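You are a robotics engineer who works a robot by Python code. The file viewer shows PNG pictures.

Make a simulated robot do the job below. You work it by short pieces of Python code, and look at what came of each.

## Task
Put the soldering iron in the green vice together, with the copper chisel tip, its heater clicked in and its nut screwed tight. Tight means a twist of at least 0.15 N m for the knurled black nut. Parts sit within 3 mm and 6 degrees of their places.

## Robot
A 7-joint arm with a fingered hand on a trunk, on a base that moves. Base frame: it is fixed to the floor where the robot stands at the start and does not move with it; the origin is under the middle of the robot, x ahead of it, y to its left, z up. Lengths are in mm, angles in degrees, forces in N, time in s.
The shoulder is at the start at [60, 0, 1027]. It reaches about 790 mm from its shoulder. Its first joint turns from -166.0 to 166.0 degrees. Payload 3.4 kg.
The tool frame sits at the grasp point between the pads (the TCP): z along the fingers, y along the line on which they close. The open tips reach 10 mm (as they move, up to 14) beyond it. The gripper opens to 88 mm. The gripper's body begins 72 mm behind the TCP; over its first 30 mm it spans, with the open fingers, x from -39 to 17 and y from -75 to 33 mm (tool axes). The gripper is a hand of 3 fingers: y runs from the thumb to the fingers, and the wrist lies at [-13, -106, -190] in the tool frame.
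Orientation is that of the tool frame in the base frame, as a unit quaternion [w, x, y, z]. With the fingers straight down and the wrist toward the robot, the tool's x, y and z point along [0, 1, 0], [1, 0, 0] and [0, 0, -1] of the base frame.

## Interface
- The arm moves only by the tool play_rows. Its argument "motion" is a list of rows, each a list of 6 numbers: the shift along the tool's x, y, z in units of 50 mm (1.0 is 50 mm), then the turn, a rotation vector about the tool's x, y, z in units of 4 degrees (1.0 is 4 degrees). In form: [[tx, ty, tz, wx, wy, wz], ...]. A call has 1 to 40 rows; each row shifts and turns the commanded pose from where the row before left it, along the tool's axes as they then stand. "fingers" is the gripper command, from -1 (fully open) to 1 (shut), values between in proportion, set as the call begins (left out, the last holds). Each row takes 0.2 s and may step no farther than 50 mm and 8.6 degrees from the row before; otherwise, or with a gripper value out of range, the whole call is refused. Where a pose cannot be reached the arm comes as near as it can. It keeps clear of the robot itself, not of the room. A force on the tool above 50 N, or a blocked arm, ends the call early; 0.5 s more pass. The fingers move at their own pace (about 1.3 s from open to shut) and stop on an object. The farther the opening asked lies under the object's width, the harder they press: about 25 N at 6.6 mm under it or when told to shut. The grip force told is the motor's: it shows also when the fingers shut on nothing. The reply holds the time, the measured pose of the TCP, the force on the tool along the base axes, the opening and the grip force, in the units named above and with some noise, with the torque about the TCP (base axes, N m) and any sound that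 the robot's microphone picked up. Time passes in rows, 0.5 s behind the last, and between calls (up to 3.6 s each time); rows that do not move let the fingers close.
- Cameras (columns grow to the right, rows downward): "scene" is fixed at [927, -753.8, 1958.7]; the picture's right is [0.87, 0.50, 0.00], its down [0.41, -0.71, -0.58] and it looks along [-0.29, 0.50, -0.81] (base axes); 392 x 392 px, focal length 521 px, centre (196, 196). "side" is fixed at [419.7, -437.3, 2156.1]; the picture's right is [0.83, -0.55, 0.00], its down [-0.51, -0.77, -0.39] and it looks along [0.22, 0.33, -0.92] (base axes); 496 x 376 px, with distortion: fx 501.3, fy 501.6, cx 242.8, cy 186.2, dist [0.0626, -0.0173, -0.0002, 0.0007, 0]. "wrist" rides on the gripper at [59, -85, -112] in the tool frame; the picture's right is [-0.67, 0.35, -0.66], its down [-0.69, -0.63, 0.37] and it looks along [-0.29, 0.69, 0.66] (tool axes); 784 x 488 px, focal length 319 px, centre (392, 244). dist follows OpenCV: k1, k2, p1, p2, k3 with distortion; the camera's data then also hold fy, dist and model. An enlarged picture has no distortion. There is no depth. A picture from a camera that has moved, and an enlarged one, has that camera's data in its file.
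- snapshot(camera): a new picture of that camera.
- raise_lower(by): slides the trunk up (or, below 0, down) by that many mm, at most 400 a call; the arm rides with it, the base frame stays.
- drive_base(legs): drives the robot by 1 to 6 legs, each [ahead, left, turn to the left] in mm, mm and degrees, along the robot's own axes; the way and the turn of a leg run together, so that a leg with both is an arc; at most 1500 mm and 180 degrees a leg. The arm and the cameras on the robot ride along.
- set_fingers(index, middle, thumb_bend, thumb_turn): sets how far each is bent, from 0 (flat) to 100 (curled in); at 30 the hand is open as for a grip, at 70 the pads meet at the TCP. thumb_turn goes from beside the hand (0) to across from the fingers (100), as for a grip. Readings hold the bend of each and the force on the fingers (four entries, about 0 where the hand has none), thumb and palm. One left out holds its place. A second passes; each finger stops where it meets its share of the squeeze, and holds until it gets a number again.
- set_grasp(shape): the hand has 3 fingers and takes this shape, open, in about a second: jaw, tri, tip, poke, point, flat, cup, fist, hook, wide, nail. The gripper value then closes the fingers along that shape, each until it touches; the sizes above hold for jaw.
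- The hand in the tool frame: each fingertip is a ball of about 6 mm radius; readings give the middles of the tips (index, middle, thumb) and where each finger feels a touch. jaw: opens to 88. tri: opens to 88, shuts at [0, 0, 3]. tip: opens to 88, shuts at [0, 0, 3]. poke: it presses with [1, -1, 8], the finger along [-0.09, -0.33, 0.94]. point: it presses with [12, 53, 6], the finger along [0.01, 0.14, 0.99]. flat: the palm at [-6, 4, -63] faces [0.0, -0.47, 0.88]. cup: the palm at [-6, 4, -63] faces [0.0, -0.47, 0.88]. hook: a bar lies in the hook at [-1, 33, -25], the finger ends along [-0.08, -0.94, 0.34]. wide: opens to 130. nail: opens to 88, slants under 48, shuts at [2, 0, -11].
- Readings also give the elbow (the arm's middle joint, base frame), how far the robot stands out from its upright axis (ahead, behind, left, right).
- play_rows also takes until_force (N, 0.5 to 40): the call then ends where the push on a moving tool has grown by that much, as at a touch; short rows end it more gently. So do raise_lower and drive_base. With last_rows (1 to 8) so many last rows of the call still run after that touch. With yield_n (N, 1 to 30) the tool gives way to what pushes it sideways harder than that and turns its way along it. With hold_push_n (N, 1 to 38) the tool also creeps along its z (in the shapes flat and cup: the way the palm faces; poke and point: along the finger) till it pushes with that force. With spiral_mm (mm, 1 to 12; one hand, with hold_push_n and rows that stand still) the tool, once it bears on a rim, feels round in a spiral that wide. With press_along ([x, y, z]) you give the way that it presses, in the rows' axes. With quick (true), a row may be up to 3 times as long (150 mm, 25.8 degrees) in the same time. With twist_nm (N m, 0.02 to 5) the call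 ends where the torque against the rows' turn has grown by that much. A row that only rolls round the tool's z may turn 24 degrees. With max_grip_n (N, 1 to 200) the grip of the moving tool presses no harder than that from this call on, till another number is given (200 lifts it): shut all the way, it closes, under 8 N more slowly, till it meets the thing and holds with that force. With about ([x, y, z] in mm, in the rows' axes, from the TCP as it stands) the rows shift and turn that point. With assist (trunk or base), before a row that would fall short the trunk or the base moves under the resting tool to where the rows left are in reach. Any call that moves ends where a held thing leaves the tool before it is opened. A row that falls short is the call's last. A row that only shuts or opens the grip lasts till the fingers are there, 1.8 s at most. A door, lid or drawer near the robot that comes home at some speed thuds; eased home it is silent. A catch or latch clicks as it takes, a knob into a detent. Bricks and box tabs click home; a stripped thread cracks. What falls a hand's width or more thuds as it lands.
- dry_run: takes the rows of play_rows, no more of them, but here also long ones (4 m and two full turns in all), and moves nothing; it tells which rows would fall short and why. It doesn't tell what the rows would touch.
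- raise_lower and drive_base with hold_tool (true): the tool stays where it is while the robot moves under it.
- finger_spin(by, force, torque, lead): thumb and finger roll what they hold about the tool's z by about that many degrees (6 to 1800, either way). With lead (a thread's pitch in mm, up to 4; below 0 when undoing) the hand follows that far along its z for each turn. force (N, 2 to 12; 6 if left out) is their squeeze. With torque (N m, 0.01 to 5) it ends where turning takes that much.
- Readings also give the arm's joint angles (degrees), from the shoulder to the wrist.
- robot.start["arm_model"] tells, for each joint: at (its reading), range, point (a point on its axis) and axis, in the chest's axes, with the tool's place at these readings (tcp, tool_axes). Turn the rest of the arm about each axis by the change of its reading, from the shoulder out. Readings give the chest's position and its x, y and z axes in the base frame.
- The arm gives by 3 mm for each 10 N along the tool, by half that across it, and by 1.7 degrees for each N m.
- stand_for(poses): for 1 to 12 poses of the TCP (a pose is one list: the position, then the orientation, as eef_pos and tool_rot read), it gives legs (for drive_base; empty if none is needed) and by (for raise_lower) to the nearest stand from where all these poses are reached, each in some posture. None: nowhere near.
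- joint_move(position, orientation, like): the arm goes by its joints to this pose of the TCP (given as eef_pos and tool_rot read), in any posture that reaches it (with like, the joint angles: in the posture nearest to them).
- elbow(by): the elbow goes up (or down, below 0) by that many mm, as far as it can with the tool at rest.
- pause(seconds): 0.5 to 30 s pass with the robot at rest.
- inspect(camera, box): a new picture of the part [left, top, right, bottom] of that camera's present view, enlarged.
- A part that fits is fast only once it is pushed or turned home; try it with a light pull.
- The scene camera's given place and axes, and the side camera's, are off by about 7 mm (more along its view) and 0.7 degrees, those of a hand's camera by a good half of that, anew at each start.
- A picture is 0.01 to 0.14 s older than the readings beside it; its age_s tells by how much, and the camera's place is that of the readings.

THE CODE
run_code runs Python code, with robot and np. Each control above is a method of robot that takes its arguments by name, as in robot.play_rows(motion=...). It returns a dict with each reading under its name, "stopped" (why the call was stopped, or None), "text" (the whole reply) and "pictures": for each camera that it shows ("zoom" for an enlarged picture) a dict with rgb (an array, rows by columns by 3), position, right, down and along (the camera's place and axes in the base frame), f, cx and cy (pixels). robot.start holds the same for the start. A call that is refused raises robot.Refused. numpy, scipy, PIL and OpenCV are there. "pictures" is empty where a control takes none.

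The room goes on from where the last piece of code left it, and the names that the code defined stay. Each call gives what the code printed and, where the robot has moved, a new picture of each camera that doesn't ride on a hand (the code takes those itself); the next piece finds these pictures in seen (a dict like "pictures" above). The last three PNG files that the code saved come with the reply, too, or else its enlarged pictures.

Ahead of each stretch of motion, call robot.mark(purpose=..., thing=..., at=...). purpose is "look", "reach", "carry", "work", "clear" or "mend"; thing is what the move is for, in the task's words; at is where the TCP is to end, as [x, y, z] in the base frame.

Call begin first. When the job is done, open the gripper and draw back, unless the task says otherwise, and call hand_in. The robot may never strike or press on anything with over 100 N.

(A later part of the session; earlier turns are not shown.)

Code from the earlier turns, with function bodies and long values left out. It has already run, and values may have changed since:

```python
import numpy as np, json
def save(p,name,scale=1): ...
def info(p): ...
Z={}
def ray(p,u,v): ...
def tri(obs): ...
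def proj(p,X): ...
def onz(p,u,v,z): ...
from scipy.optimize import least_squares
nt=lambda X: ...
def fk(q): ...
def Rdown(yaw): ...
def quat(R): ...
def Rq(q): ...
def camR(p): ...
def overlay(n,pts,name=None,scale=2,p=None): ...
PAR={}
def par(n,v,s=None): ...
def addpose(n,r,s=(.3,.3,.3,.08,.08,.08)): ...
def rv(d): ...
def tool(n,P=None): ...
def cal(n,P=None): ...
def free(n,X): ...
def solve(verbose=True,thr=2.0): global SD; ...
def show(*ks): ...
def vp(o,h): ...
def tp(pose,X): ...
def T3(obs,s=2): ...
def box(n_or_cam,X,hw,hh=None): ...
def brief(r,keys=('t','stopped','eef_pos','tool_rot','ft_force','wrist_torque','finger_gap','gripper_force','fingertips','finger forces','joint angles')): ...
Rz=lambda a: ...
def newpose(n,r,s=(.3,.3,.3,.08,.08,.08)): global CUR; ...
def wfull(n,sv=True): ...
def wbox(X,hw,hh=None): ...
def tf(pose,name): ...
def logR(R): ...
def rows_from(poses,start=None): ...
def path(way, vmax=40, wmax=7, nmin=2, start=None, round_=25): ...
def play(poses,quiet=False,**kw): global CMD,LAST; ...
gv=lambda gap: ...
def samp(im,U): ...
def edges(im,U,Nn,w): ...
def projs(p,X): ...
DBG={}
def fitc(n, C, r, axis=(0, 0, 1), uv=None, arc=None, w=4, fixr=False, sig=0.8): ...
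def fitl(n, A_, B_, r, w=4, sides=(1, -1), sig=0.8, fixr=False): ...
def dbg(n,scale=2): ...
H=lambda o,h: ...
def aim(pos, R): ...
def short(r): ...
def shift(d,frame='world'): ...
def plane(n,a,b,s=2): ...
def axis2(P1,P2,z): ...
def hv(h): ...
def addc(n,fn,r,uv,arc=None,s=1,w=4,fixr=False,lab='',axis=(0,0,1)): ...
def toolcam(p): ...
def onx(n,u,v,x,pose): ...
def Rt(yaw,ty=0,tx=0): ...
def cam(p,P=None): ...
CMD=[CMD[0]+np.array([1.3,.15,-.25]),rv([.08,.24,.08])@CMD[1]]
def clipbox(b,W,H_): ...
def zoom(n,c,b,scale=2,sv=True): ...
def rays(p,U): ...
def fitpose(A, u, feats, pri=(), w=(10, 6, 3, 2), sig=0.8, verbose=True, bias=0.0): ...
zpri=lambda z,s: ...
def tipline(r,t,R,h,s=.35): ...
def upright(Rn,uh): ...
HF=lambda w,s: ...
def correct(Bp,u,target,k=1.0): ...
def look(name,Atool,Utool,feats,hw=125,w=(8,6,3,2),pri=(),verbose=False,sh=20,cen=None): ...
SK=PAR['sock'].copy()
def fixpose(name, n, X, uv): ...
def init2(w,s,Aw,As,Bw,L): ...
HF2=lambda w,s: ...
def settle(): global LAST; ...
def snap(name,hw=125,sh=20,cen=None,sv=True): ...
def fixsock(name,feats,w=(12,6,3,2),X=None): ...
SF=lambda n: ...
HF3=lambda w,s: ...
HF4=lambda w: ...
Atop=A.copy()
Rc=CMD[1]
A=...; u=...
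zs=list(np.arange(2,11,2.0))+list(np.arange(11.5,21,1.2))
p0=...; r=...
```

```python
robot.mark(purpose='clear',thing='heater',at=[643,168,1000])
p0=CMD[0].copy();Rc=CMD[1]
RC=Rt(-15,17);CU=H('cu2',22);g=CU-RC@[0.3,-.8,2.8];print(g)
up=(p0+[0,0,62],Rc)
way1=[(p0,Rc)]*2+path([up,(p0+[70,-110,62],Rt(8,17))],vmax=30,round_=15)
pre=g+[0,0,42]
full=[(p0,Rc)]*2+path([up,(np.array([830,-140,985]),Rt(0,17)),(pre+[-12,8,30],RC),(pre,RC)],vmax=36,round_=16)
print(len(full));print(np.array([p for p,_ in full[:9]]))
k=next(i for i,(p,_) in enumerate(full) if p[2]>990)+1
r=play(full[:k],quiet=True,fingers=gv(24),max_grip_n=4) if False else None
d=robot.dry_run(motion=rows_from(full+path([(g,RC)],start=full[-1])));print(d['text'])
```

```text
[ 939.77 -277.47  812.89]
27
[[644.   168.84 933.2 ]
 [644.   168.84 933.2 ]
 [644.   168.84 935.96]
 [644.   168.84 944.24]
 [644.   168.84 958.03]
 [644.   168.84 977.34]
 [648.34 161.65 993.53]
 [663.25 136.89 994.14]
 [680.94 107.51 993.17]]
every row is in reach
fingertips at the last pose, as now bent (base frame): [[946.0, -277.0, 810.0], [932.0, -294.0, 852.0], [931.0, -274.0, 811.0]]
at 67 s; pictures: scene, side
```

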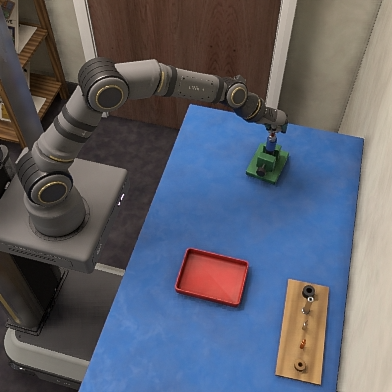

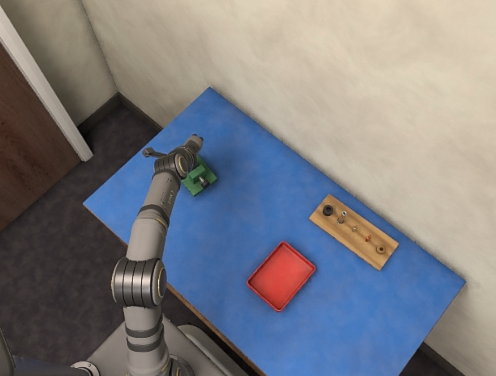

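```python
r=play([(p0,Rc)]*2+path([(p0+[1,-2,55],Rc)],vmax=25),quiet=True,fingers=gv(24),max_grip_n=4);short(r)
t,R=snap('p24',sv=False,cen=SK+[0,0,22],sh=50)
robot.mark(purpose='reach',thing='copper chisel tip',at=[float(x) for x in g])
way=path([(CMD[0]+[12,-22,6],Rc),(np.array([830,-140,975]),Rt(0,17)),(pre+[-12,8,30],RC),(pre,RC)],vmax=38,round_=16)
r=play(way+[way[-1]],quiet=True);short(r)
newpose('p25',r);t,R=tool('p25');wfull('wf_p25',False);zoom('p25w','wrist',wbox(H('cu2',30),110),sv=False)
zoom('n1','scene',box('scene',SK+[0,0,25],20),sv=False);zoom('n2','side',box('side',SK+[0,0,25],22,17),sv=False)
fixsock('p24',SF)
A,u=fitpose(Atop-[0,0,1.5],np.array([0,0,1.]),[('cyl','p24w',4,20,2.5,(1,-1)),('cir','p24w',-.4,4.5,[(215,260),(10,45)]),('cir','p24w',0,2.5,[(70,200)]),('cyl','n1',8,44,2.45,(1,-1)),('cyl','n2',12,44,2.45,(1,-1))],w=(12,8,3,2));print(u,'plug top-socket',A-SK)
dbg('p24w');dbg('n1');save(Z['p25w'],'p25w.png',2)
```

```text
err to aim [-0.5   2.06 -0.4 ] [-0.26  0.05 -0.08]
t=69.4; eef_pos=[644.5, 168.9, 987.8]; ft_force=[0.2, 0.2, 0.4]; wrist_torque=[0.03, 0.01, 0.01]; finger_gap=23.2; gripper_force=0.1; fingertips=[[-0.3, 18.0, 4.2], [-7.4, -3.2, -39.6], [0.5, -19.1, 3.4]]; finger forces=[0.0, 0.0, 0.1, 0.1, 0.0, 0.0]; bend=[58.0, 94.0, 59.0, 100.0] | stopped: None
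  err to aim [-0.07 -0.53 -0.19] [-0.16  0.21 -0.01]
t=74.8; eef_pos=[939.7, -278.0, 854.7]; ft_force=[0.5, 0.5, -0.3]; wrist_torque=[0.0, 0.01, 0.02]; finger_gap=23.2; gripper_force=0.1; fingertips=[[-0.3, 18.0, 4.2], [-7.4, -3.2, -39.6], [0.5, -19.1, 3.4]]; finger forces=[0.0, 0.0, 0.0, 0.0, 0.1, 0.1]; bend=[58.0, 94.0, 59.0, 100.0] | stopped: None
pose fix [0.09 0.93 0.07]
    ('cyl', 'p24w', 4, 20) 1 med -0.11 mad 0.06
    ('cyl', 'p24w', 4, 20) -1 med -0.06 mad 0.03
    ('cir', 'p24w', -0.4, 4.5) 0 med -0.04 mad 0.08
    ('cir', 'p24w', 0, 2.5) 0 med 0.03 mad 0.08
    ('cyl', 'n1', 8, 44) 1 med 0.24 mad 0.09
    ('cyl', 'n1', 8, 44) -1 med 0.31 mad 0.08
    ('cyl', 'n2', 12, 44) 1 med -0.03 mad 0.08
    ('cyl', 'n2', 12, 44) -1 med -0.10 mad 0.11
   sd [0.07 0.04 0.17 0.15 0.14]
[0. 0. 1.] plug top-socket [-0.    0.04 10.39]
at 75 s; pictures: scene, side, p24w_f.png, n1_f.png, p25w.png
```

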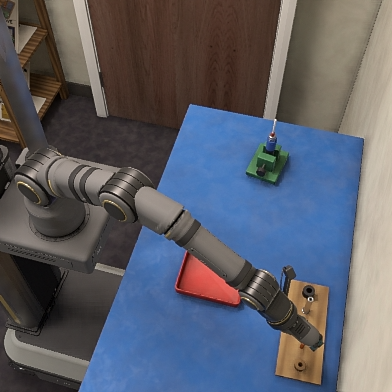

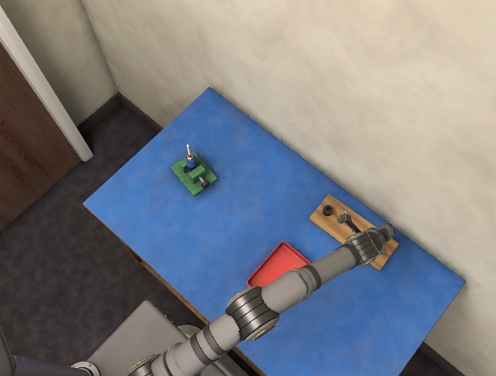

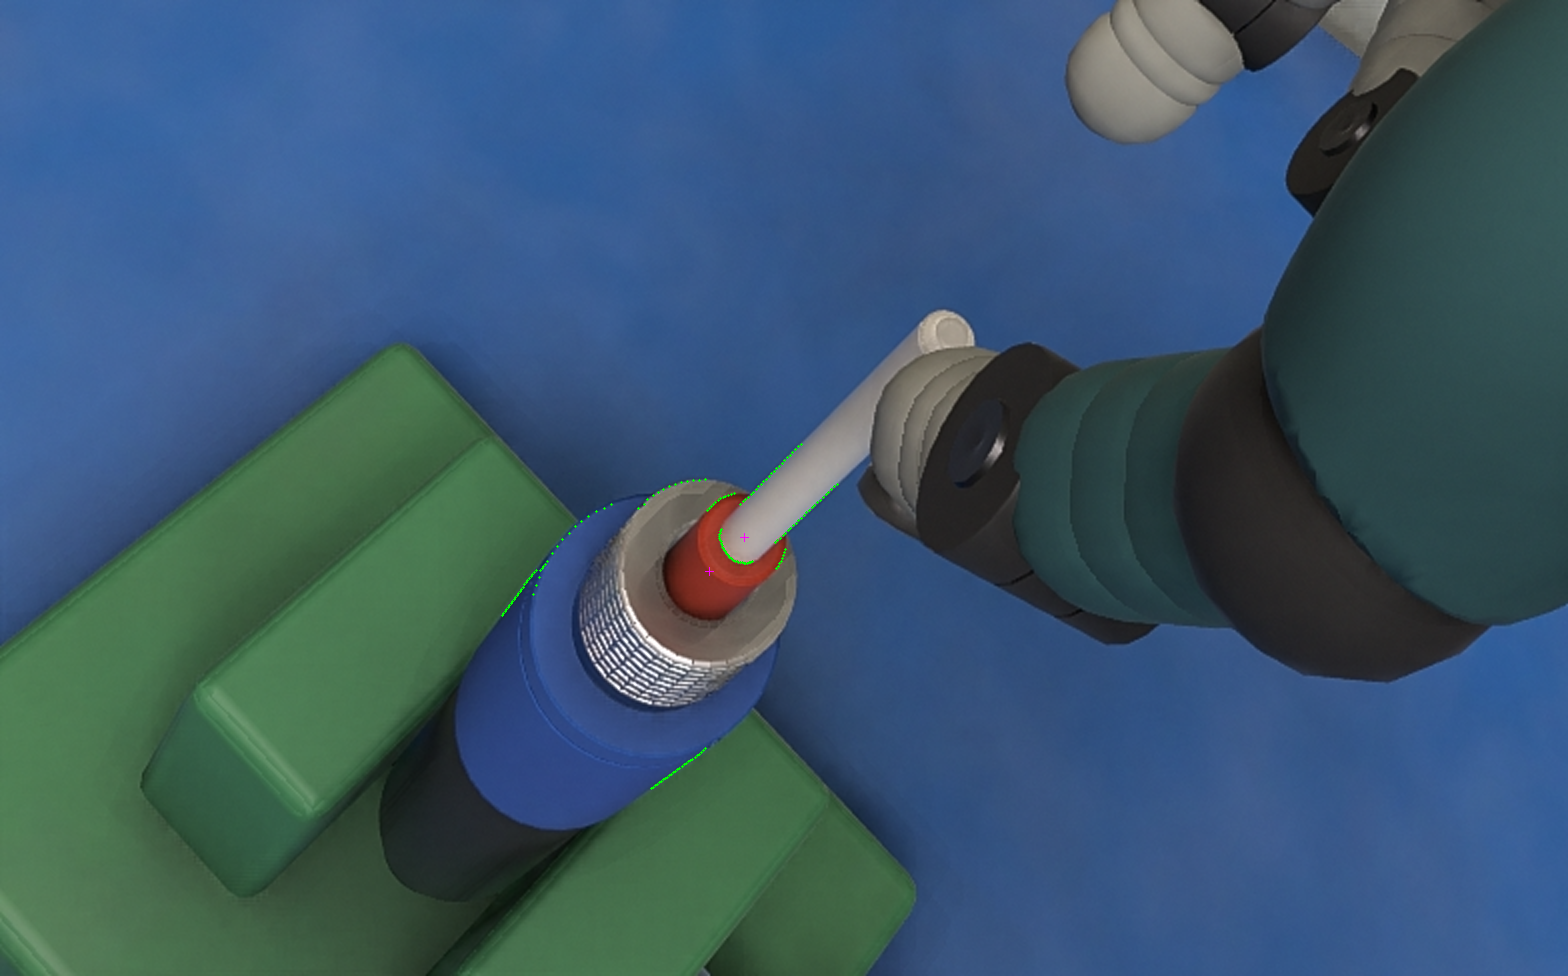

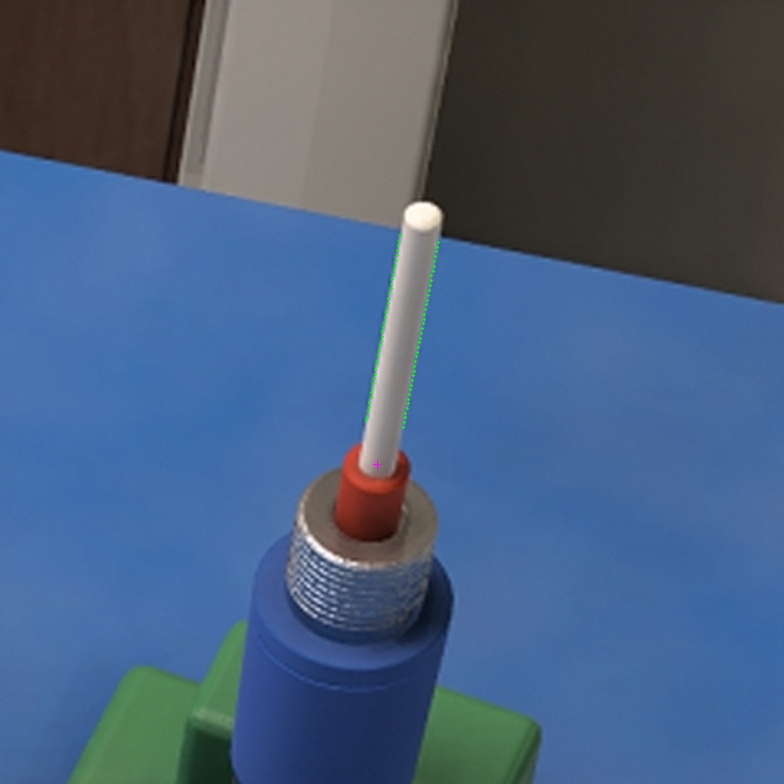

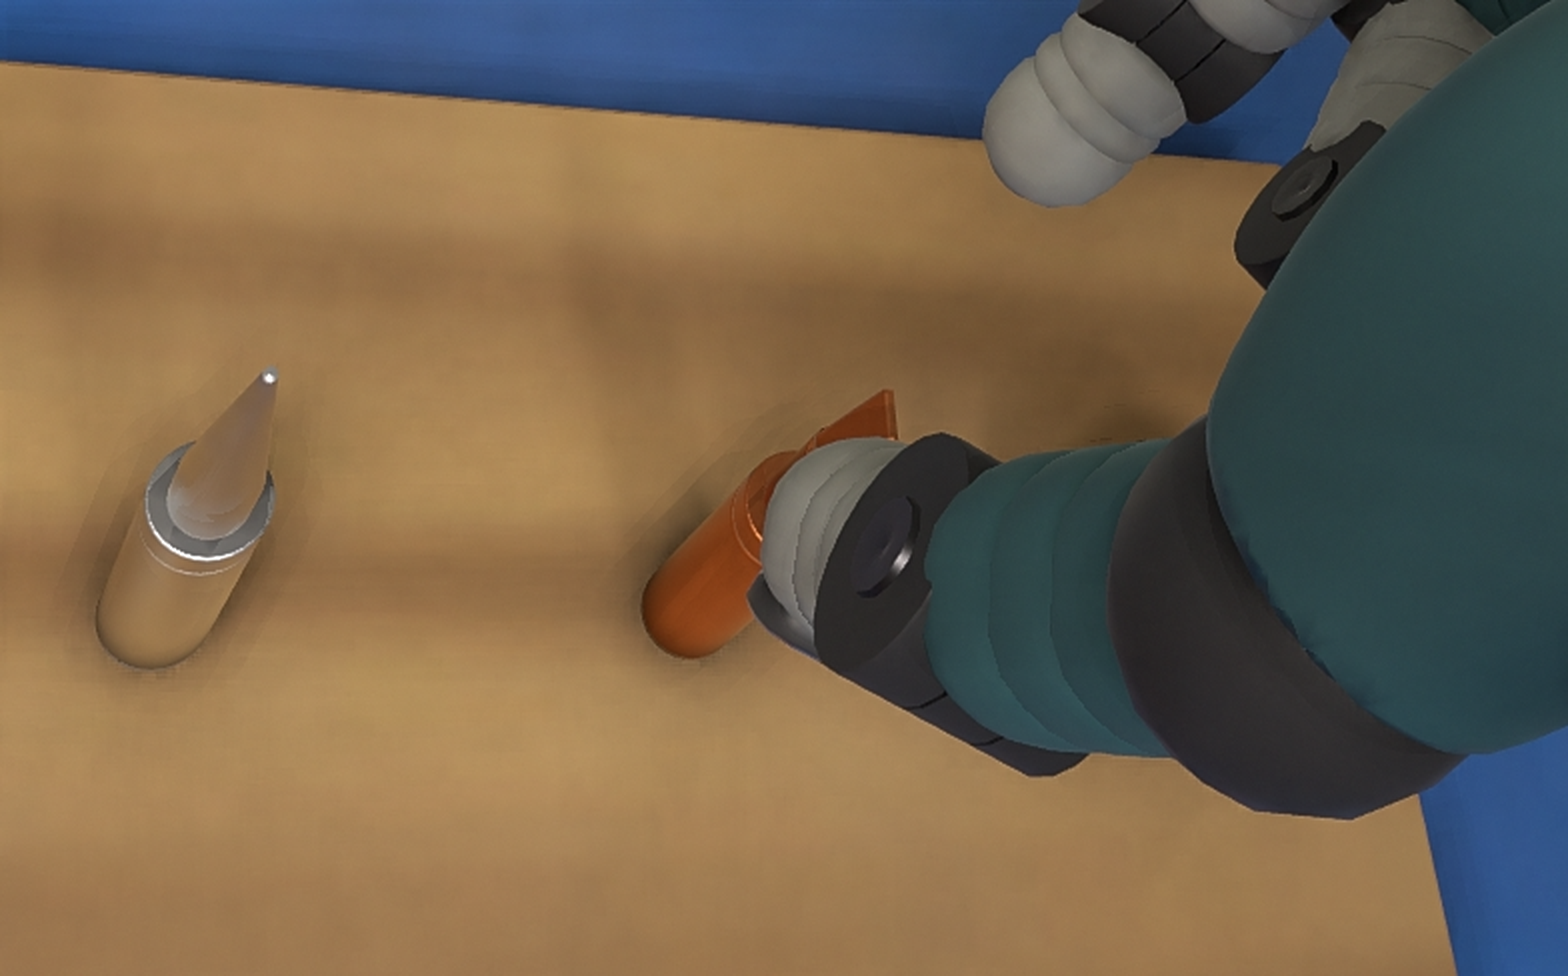

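```python
HTOP=A+48.4*u;print('heater top',HTOP)
zb=PAR['zb'][0]
vert=lambda a,u:u[:2]/.0005
A,u=fitpose(H('cu2',0),[0,0,1],[('cir','p25w',.2,4.5,[(60,215)]),('cyl','p25w',2,24,4.5,(1,))],pri=[vert,zpri(zb,.02)],w=(14,8,3,2));print(A,H('cu2',0));dbg('p25w')
t,R=tool('p25');want=A+[0,0,22]-RC@[0.3,-.8,2.8];print('want',want,'delta',want-t)
a=(CMD[0]+want-t,CMD[1])
way=path([(a[0]+[0,0,22],a[1]),a],vmax=10,round_=8);r=play(way+[way[-1]],quiet=True,fingers=gv(21));short(r)
newpose('p26',r);t,R=tool('p26');wfull('wf_p26',False);zoom('p26w','wrist',wbox(t,100),sv=False)
CF=lambda w:[('cyl',w,3,24,4.5,(1,)),('cyl',w,18,24,4.5,(-1,)),('cir',w,27.4,4.5,[(215,250),(10,45)]),('cyl',w,29.5,36,3.0,(1,-1))]
A,u=fitpose(A,[0,0,1],CF('p26w'),pri=[vert,zpri(zb,.02)],w=(14,8,3,2));print(A,'in tool',R.T@(A+[0,0,22]-t));dbg('p26w')
```

```text
heater top [641.03 170.56 970.52]
    ('cir', 'p25w', 0.2, 4.5) 0 med 0.04 mad 0.08
    ('cyl', 'p25w', 2, 24) 1 med 0.03 mad 0.16
   sd [0.05 0.04 0.02 0.03 0.03]
[ 939.01 -278.01  788.3 ] [ 939.29 -276.2   788.3 ]
want [ 939.49 -279.29  812.89] delta [ -0.21  -1.29 -41.81]
  err to aim [1.23 0.86 2.02] [-0.16  0.21 -0.01]
t=76.4; eef_pos=[940.8, -277.9, 815.1]; ft_force=[0.6, -0.4, 0.3]; wrist_torque=[-0.03, -0.01, -0.02]; finger_gap=23.1; gripper_force=0.1; fingertips=[[0.6, 16.8, 2.6], [-6.5, -3.1, -38.9], [-0.3, -17.9, 2.1]]; finger forces=[0.0, 0.0, 0.1, 0.1, 0.1, 0.0]; bend=[60.0, 93.0, 59.0, 100.0] | stopped: None
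    ('cyl', 'p26w', 3, 24) 1 med 0.60 mad 0.33
    ('cyl', 'p26w', 18, 24) -1 med 0.27 mad 0.06
    ('cir', 'p26w', 27.4, 4.5) 0 med 0.12 mad 0.05
    ('cyl', 'p26w', 29.5, 36) 1 med 0.36 mad 0.11
    ('cyl', 'p26w', 29.5, 36) -1 med 0.31 mad 0.24
   sd [0.1  0.06 0.02 0.03 0.03]
[ 940.83 -277.96  788.3 ] in tool [-1.43  0.06  4.58]
at 76 s; pictures: scene, side, p25w_f.png, p26w_f.png
```

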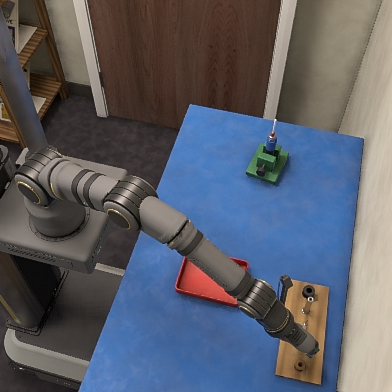

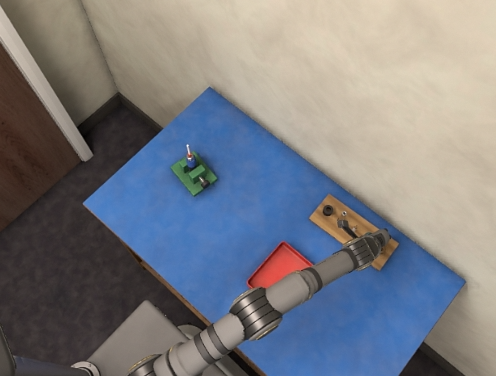

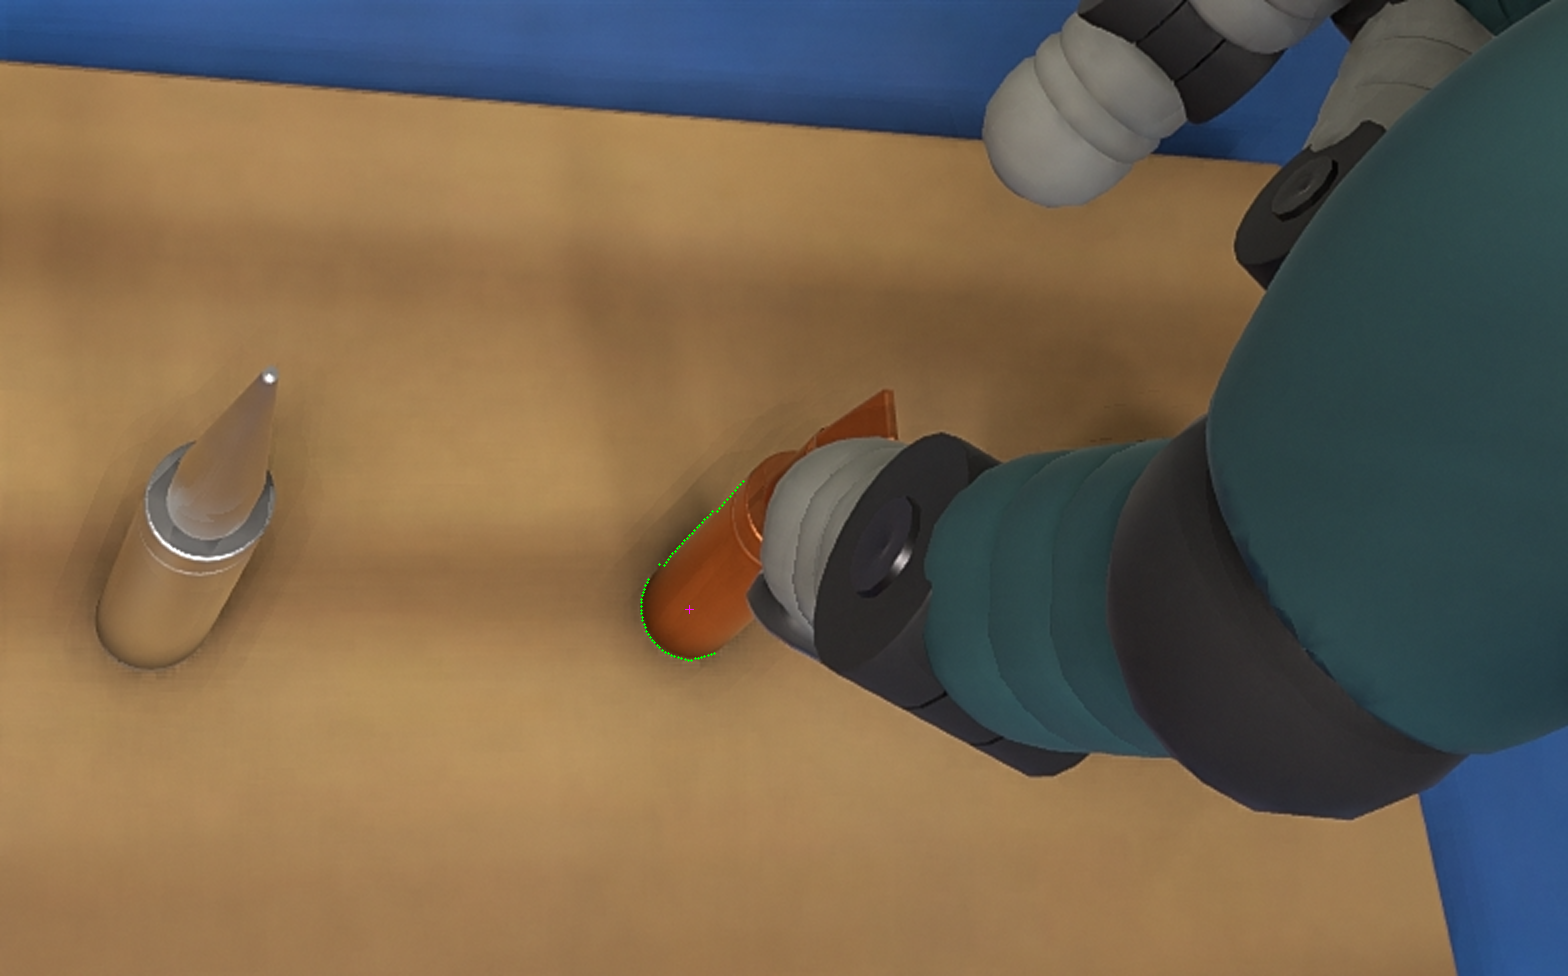

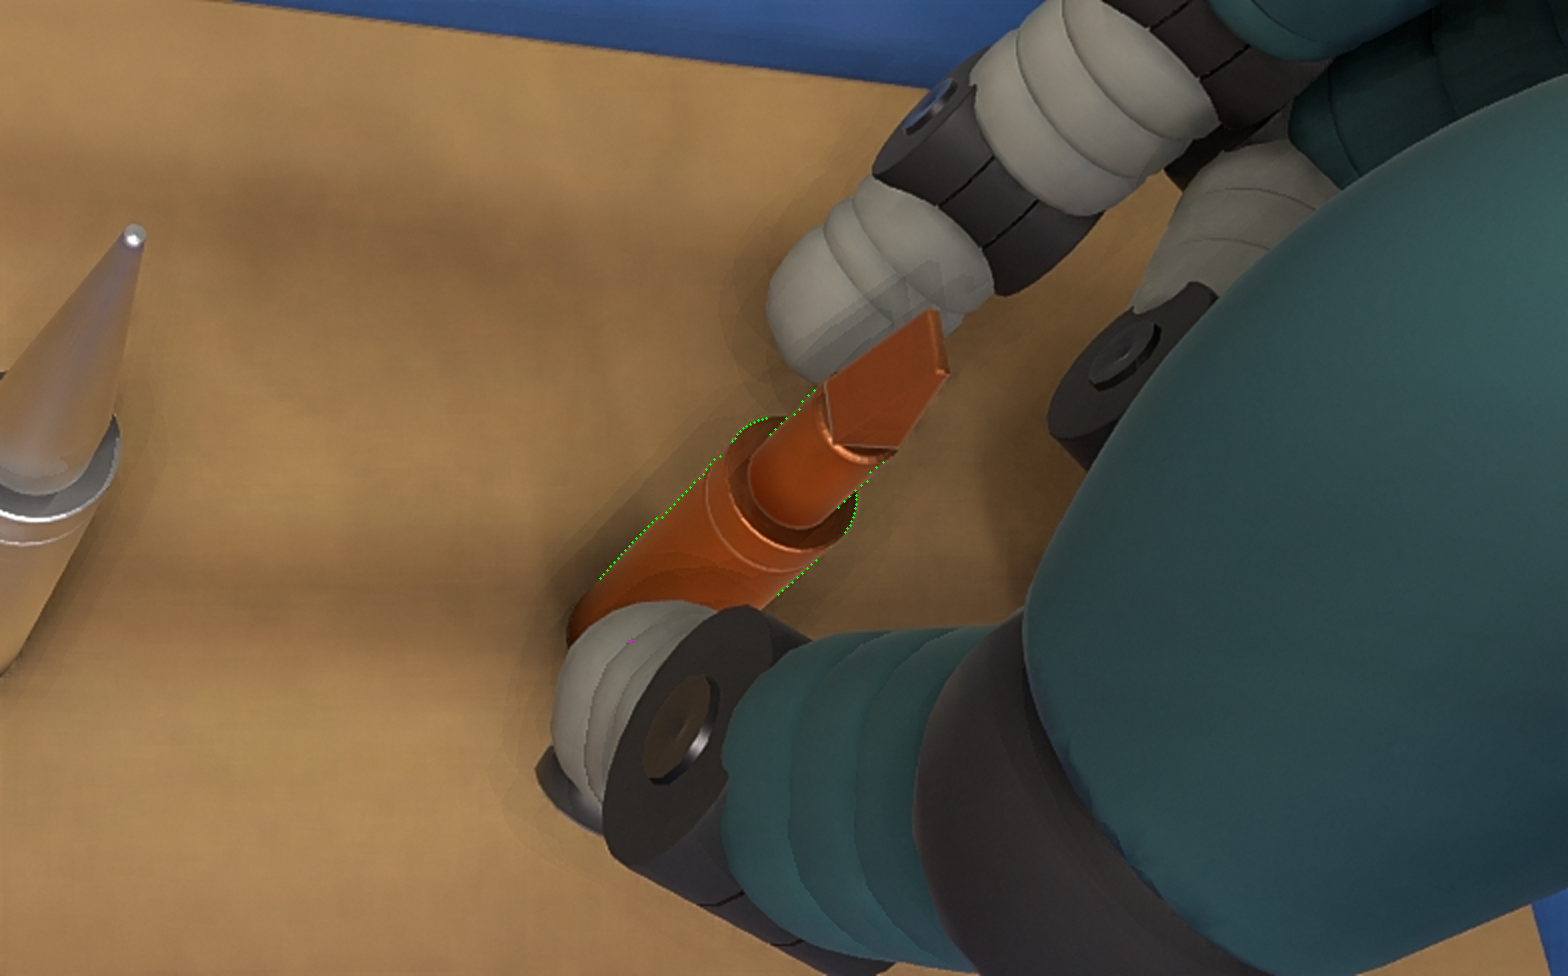

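```python
A1,u1=fitpose(A,[0,0,1],CF('p26w')+[('cir','p26w',27.6,3.0,[(70,200)])],pri=[vert],w=(4,3,2));print(A1,'in tool',R.T@(A1+[0,0,22]-t))
p=cal('p26w');csh=proj(p,A1+[0,0,27.6])
def solve_t(n,pairs):
    p=cal(n)
    def f(x): return np.concatenate([proj(p,np.array(X)-x)-np.array(uv) for X,uv in pairs]+[x/3])
    s=least_squares(f,np.zeros(3));return s.x,s.fun
x,e=solve_t('p26w',[(H('cu2',27.6),csh),(H('steel2',48.1),(134/2,237/2))]);print(x,e,'in tool',R.T@(H('cu2',22)-t-x))
DBG.pop('p26w',None)
```

```text
('cyl', 'p26w', 3, 24) 1 med 0.19 mad 0.37
    ('cyl', 'p26w', 18, 24) -1 med -0.10 mad 0.04
    ('cir', 'p26w', 27.4, 4.5) 0 med 0.03 mad 0.12
    ('cyl', 'p26w', 29.5, 36) 1 med 0.09 mad 0.10
    ('cyl', 'p26w', 29.5, 36) -1 med 0.11 mad 0.10
    ('cir', 'p26w', 27.6, 3.0) 0 med 0.04 mad 0.09
   sd [0.39 0.24 0.68 0.03 0.03]
[ 939.93 -277.39  789.66] in tool [-0.74 -0.96  3.37]
[-2.01  1.43 -1.23] [ 2.8  -8.67 -2.2   6.77 -0.67  0.48 -0.41] in tool [-0.66  0.42  3.53]
at 76 s; pictures: none, as the robot has not moved
```

```python
AH=R.T@(A1-t);UH=R.T@np.array([0,0,1.])
r=play([tuple(CMD)]*7,quiet=True,fingers=1,max_grip_n=4);short(r)
newpose('p27',r);t,R=tool('p27');wfull('wf_p27',False);zoom('p27w','wrist',wbox(t,100))
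```

```text
err to aim [1.23 1.16 1.92] [-0.16  0.21 -0.01]
t=78.7; eef_pos=[940.8, -277.6, 815.0]; ft_force=[-0.5, 0.1, 0.0]; wrist_torque=[-0.01, -0.05, 0.01]; finger_gap=4.5; gripper_force=4.3; fingertips=[[1.5, 7.3, 3.1], [-6.9, -2.4, -46.2], [0.8, -9.2, 1.9]]; finger forces=[4.0, 0.1, 0.1, 0.0, 3.7, 0.1]; bend=[68.0, 98.0, 67.0, 100.0] | stopped: None
   > mean force: [0.14, 0.12, 0.07]
   > touch: [[-0.2, 3.1, 3.0], -, [-1.0, -4.6, 2.5]]
at 79 s; pictures: scene, side, p27w.png
```

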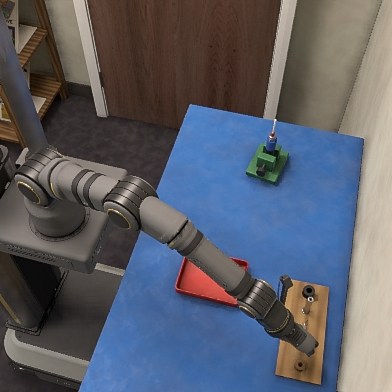

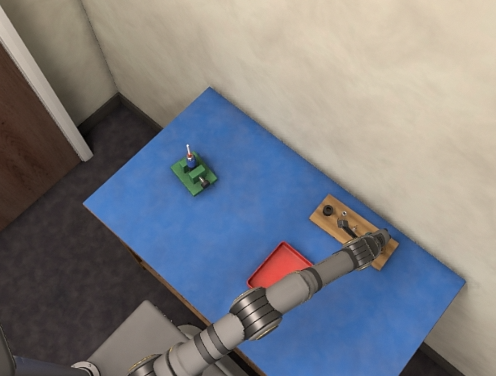

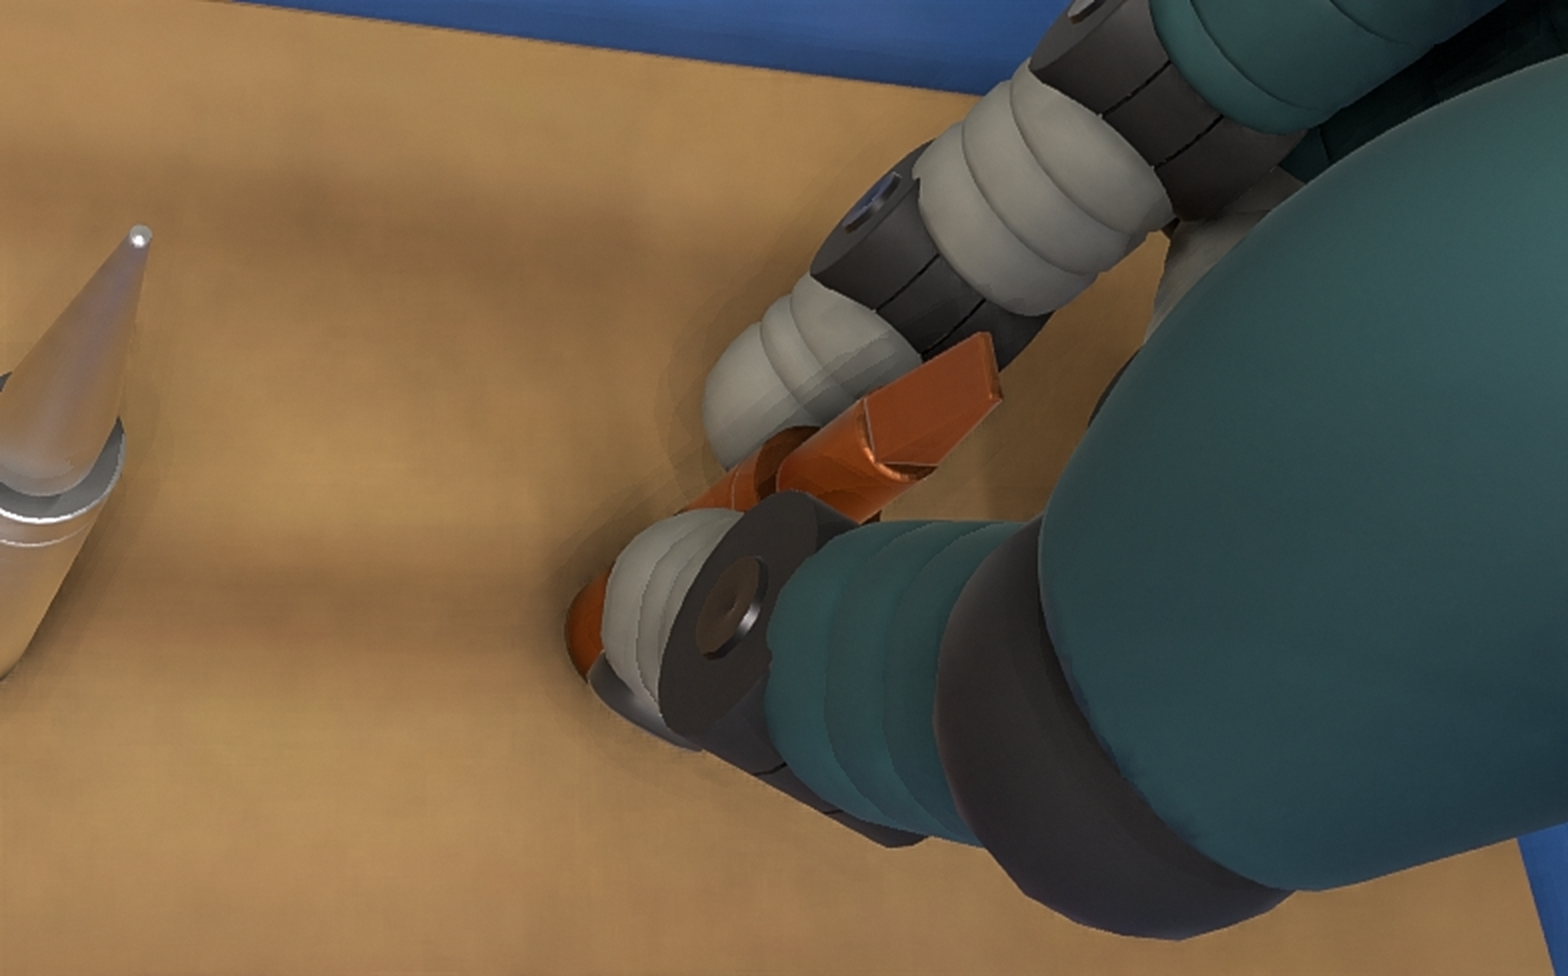

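```python
p=cal('p27w');sh0=onz(p,822/2,487/2,A1[2]+27.6);b0=onz(p,627/2,632/2,A1[2]);u0=(sh0-b0)/np.linalg.norm(sh0-b0)
CF2=lambda w:[('cyl',w,19,25,4.5,(1,)),('cir',w,27.4,4.5,[(215,260)]),('cyl',w,30,36,3.0,(1,)),('cyl',w,33,36.5,3.0,(-1,)),('cir',w,.3,4.5,[(140,215)])]
A,u=fitpose(b0,u0,CF2('p27w'),pri=[zpri(A1[2]+.3,.1)],w=(6,4,3,2));print(A-A1,u,'axis at tips',R.T@(A+22.6*u-t),R.T@u);dbg('p27w')
for n,top in(('p26w',(940,342)),('p27w',(993,366))):
    t_,R_=tool(n[:3]);print(R_.T@(onz(cal(n),top[0]/2,top[1]/2,A1[2]+48.2)-t_))
```

```text
('cyl', 'p27w', 19, 25) 1 med -0.14 mad 0.75
    ('cir', 'p27w', 27.4, 4.5) 0 med -0.13 mad 0.08
    ('cyl', 'p27w', 30, 36) 1 med -0.14 mad 0.07
    ('cyl', 'p27w', 33, 36.5) -1 med -0.49 mad 0.11
    ('cir', 'p27w', 0.3, 4.5) 0 med 0.01 mad 0.12
   sd [0.13 0.06 0.1  0.33 0.43]
[-0.23  0.94  0.29] [ 0.   -0.09  1.  ] axis at tips [-1.76 -0.75  2.12] [ 0.21  0.02 -0.98]
[  6.81  -1.54 -21.71]
[  3.67  -1.   -22.77]
at 79 s; pictures: p27w_f.png
```

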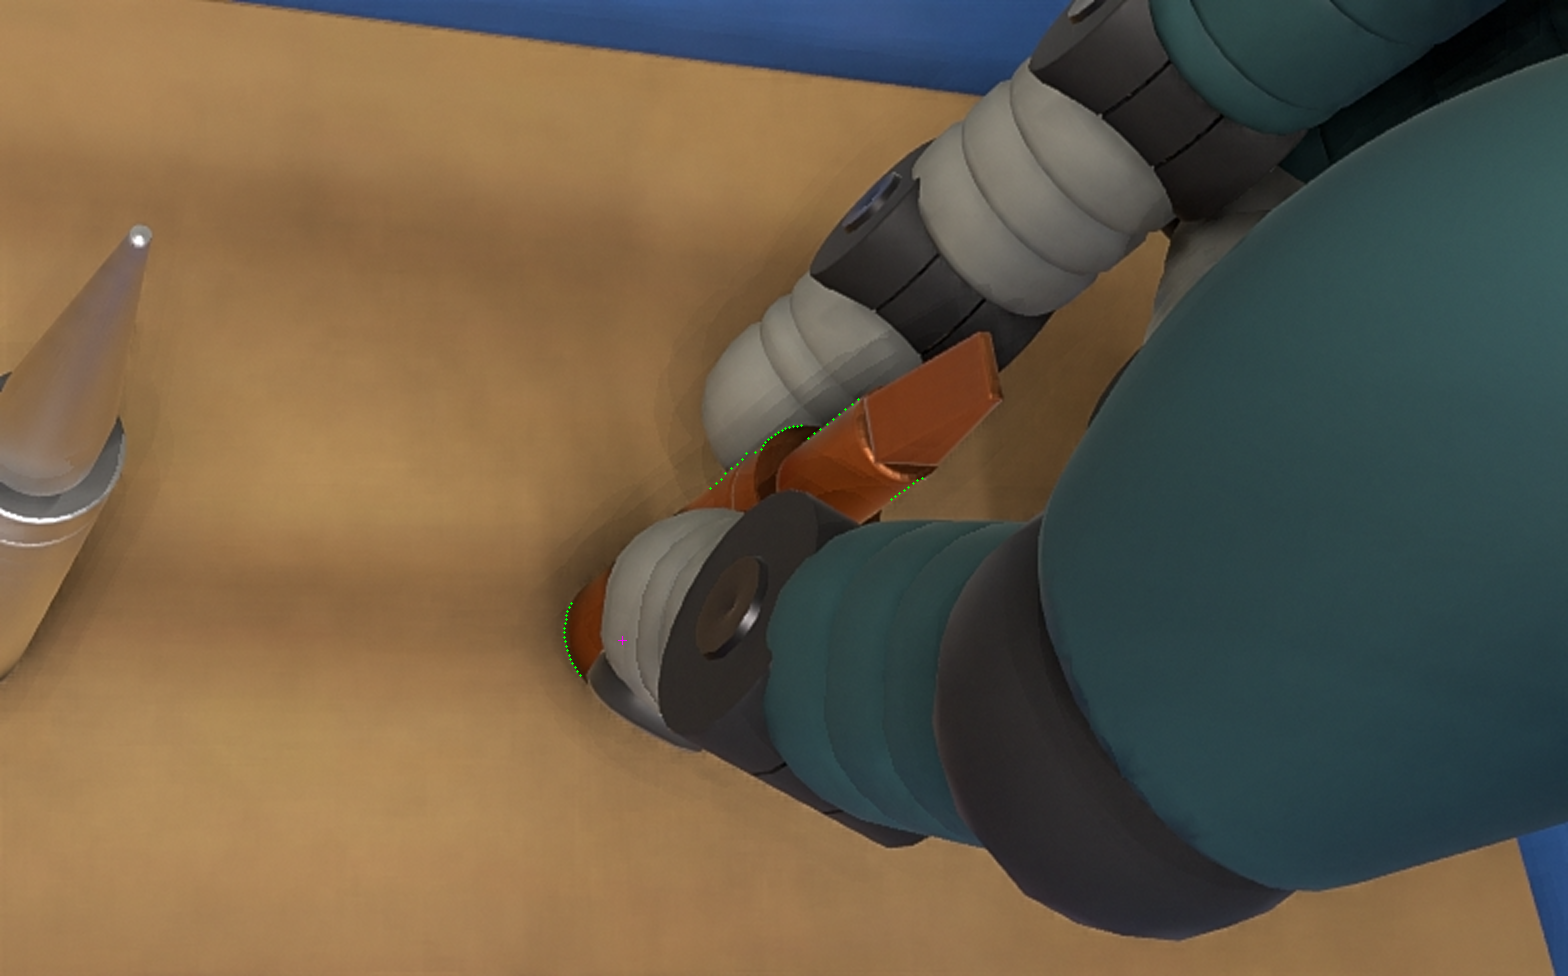

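```python
AH=R.T@(A-t);UH=R.T@u
r=robot.pause(seconds=2);LAST=r;short(r)
newpose('p28',r);t,R=tool('p28');wfull('wf_p28',False);zoom('p28w','wrist',wbox(t,100),sv=False)
A,u=fitpose(t+R@AH,R@UH,CF2('p28w'),pri=[zpri((t+R@AH)[2],.1)],w=(6,4,3,2),verbose=False);print(u,'axis at tips',R.T@(A+22.6*u-t),R.T@u);dbg('p28w')
```

```text
t=80.7; eef_pos=[940.7, -277.8, 814.8]; ft_force=[0.3, -0.1, 0.3]; wrist_torque=[0.0, 0.0, 0.03]; finger_gap=6.1; gripper_force=3.9; fingertips=[[1.5, 7.3, 3.1], [-6.9, -2.4, -46.2], [0.6, -8.6, 2.5]]; finger forces=[4.2, 0.2, 0.1, 0.0, 3.8, 0.0]; bend=[69.0, 98.0, 67.0, 100.0] | stopped: None
   > mean force: [0.31, 0.43, -0.08]
   > touch: [[0.5, 4.1, 2.4], -, [-0.3, -5.8, 1.4]]
[ 0.03 -0.09  1.  ] axis at tips [-1.67 -0.2   2.17] [ 0.21  0.05 -0.98]
at 81 s; pictures: scene, side, p28w_f.png
```

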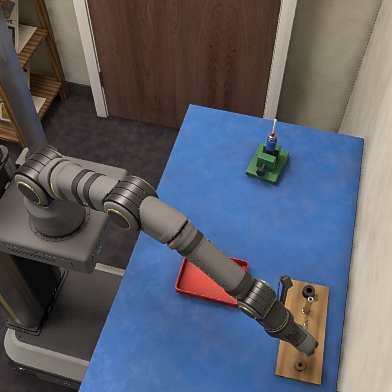

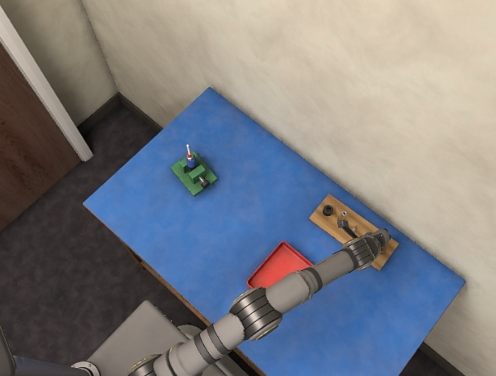

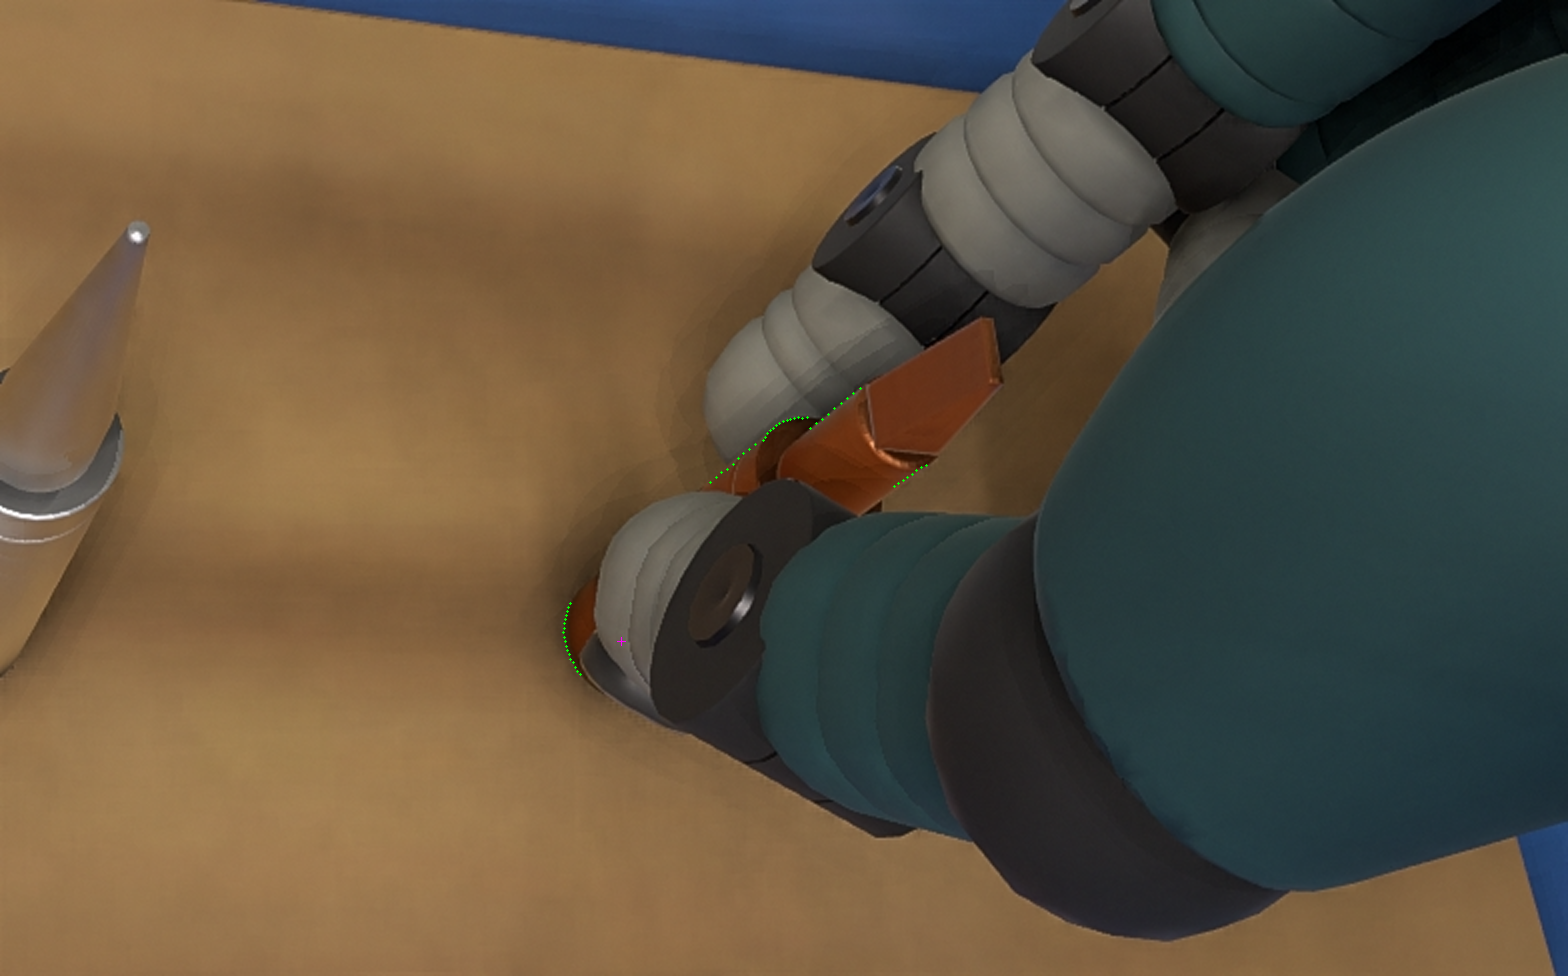

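```python
robot.mark(purpose='mend',thing='copper chisel tip',at=[940,-279,814])
r=play([tuple(CMD)]*3,quiet=True,fingers=gv(19),max_grip_n=3);short(r)
r=settle()
newpose('p29',r);t,R=tool('p29');wfull('wf_p29',False);zoom('p29w','wrist',wbox(t,100),sv=False)
CF3=lambda w:CF(w)+[('cir',w,27.6,3.0,[(70,200)])]
A1,u1=fitpose(A1+[0,.3,0],[0,0,1],CF3('p29w'),pri=[vert],w=(14,8,3,2));print(A1,'in tool',R.T@(A1+[0,0,23]-t));dbg('p29w')
```

```text
err to aim [1.13 0.96 1.82] [-0.16  0.21 -0.01]
t=82.5; eef_pos=[940.7, -277.8, 814.9]; ft_force=[0.5, 0.2, -0.3]; wrist_torque=[-0.01, -0.03, -0.01]; finger_gap=19.2; gripper_force=0.0; fingertips=[[0.0, 15.5, 2.1], [-8.4, -2.8, -41.1], [0.4, -16.6, 1.6]]; finger forces=[0.1, 0.0, 0.0, 0.1, 0.0, 0.0]; bend=[61.0, 94.0, 61.0, 100.0] | stopped: None
   > mean force: [0.04, 0.15, -0.02]
t=83.0; eef_pos=[940.7, -277.8, 814.9]; ft_force=[-0.2, -0.1, -0.4]; wrist_torque=[0.01, -0.01, -0.02]; finger_gap=19.3; gripper_force=0.1; fingertips=[[0.0, 15.5, 2.1], [-7.6, -2.7, -39.9], [0.4, -16.6, 1.6]]; finger forces=[0.1, 0.0, 0.0, 0.1, 0.1, 0.0]; bend=[61.0, 93.0, 61.0, 100.0] | stopped: None
   > mean force: [0.15, -0.14, -0.21]
  err to aim [1.13 0.96 1.82]
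    ('cyl', 'p29w', 3, 24) 1 med 0.20 mad 0.20
    ('cyl', 'p29w', 18, 24) -1 med -0.10 mad 0.05
    ('cir', 'p29w', 27.4, 4.5) 0 med 0.05 mad 0.11
    ('cyl', 'p29w', 29.5, 36) 1 med 0.05 mad 0.04
    ('cyl', 'p29w', 29.5, 36) -1 med 0.14 mad 0.06
    ('cir', 'p29w', 27.6, 3.0) 0 med 0.03 mad 0.06
   sd [0.37 0.23 0.65 0.03 0.03]
[ 939.58 -276.69  790.08] in tool [ 0.22 -1.36  1.98]
at 83 s; pictures: scene, side, p29w_f.png
```

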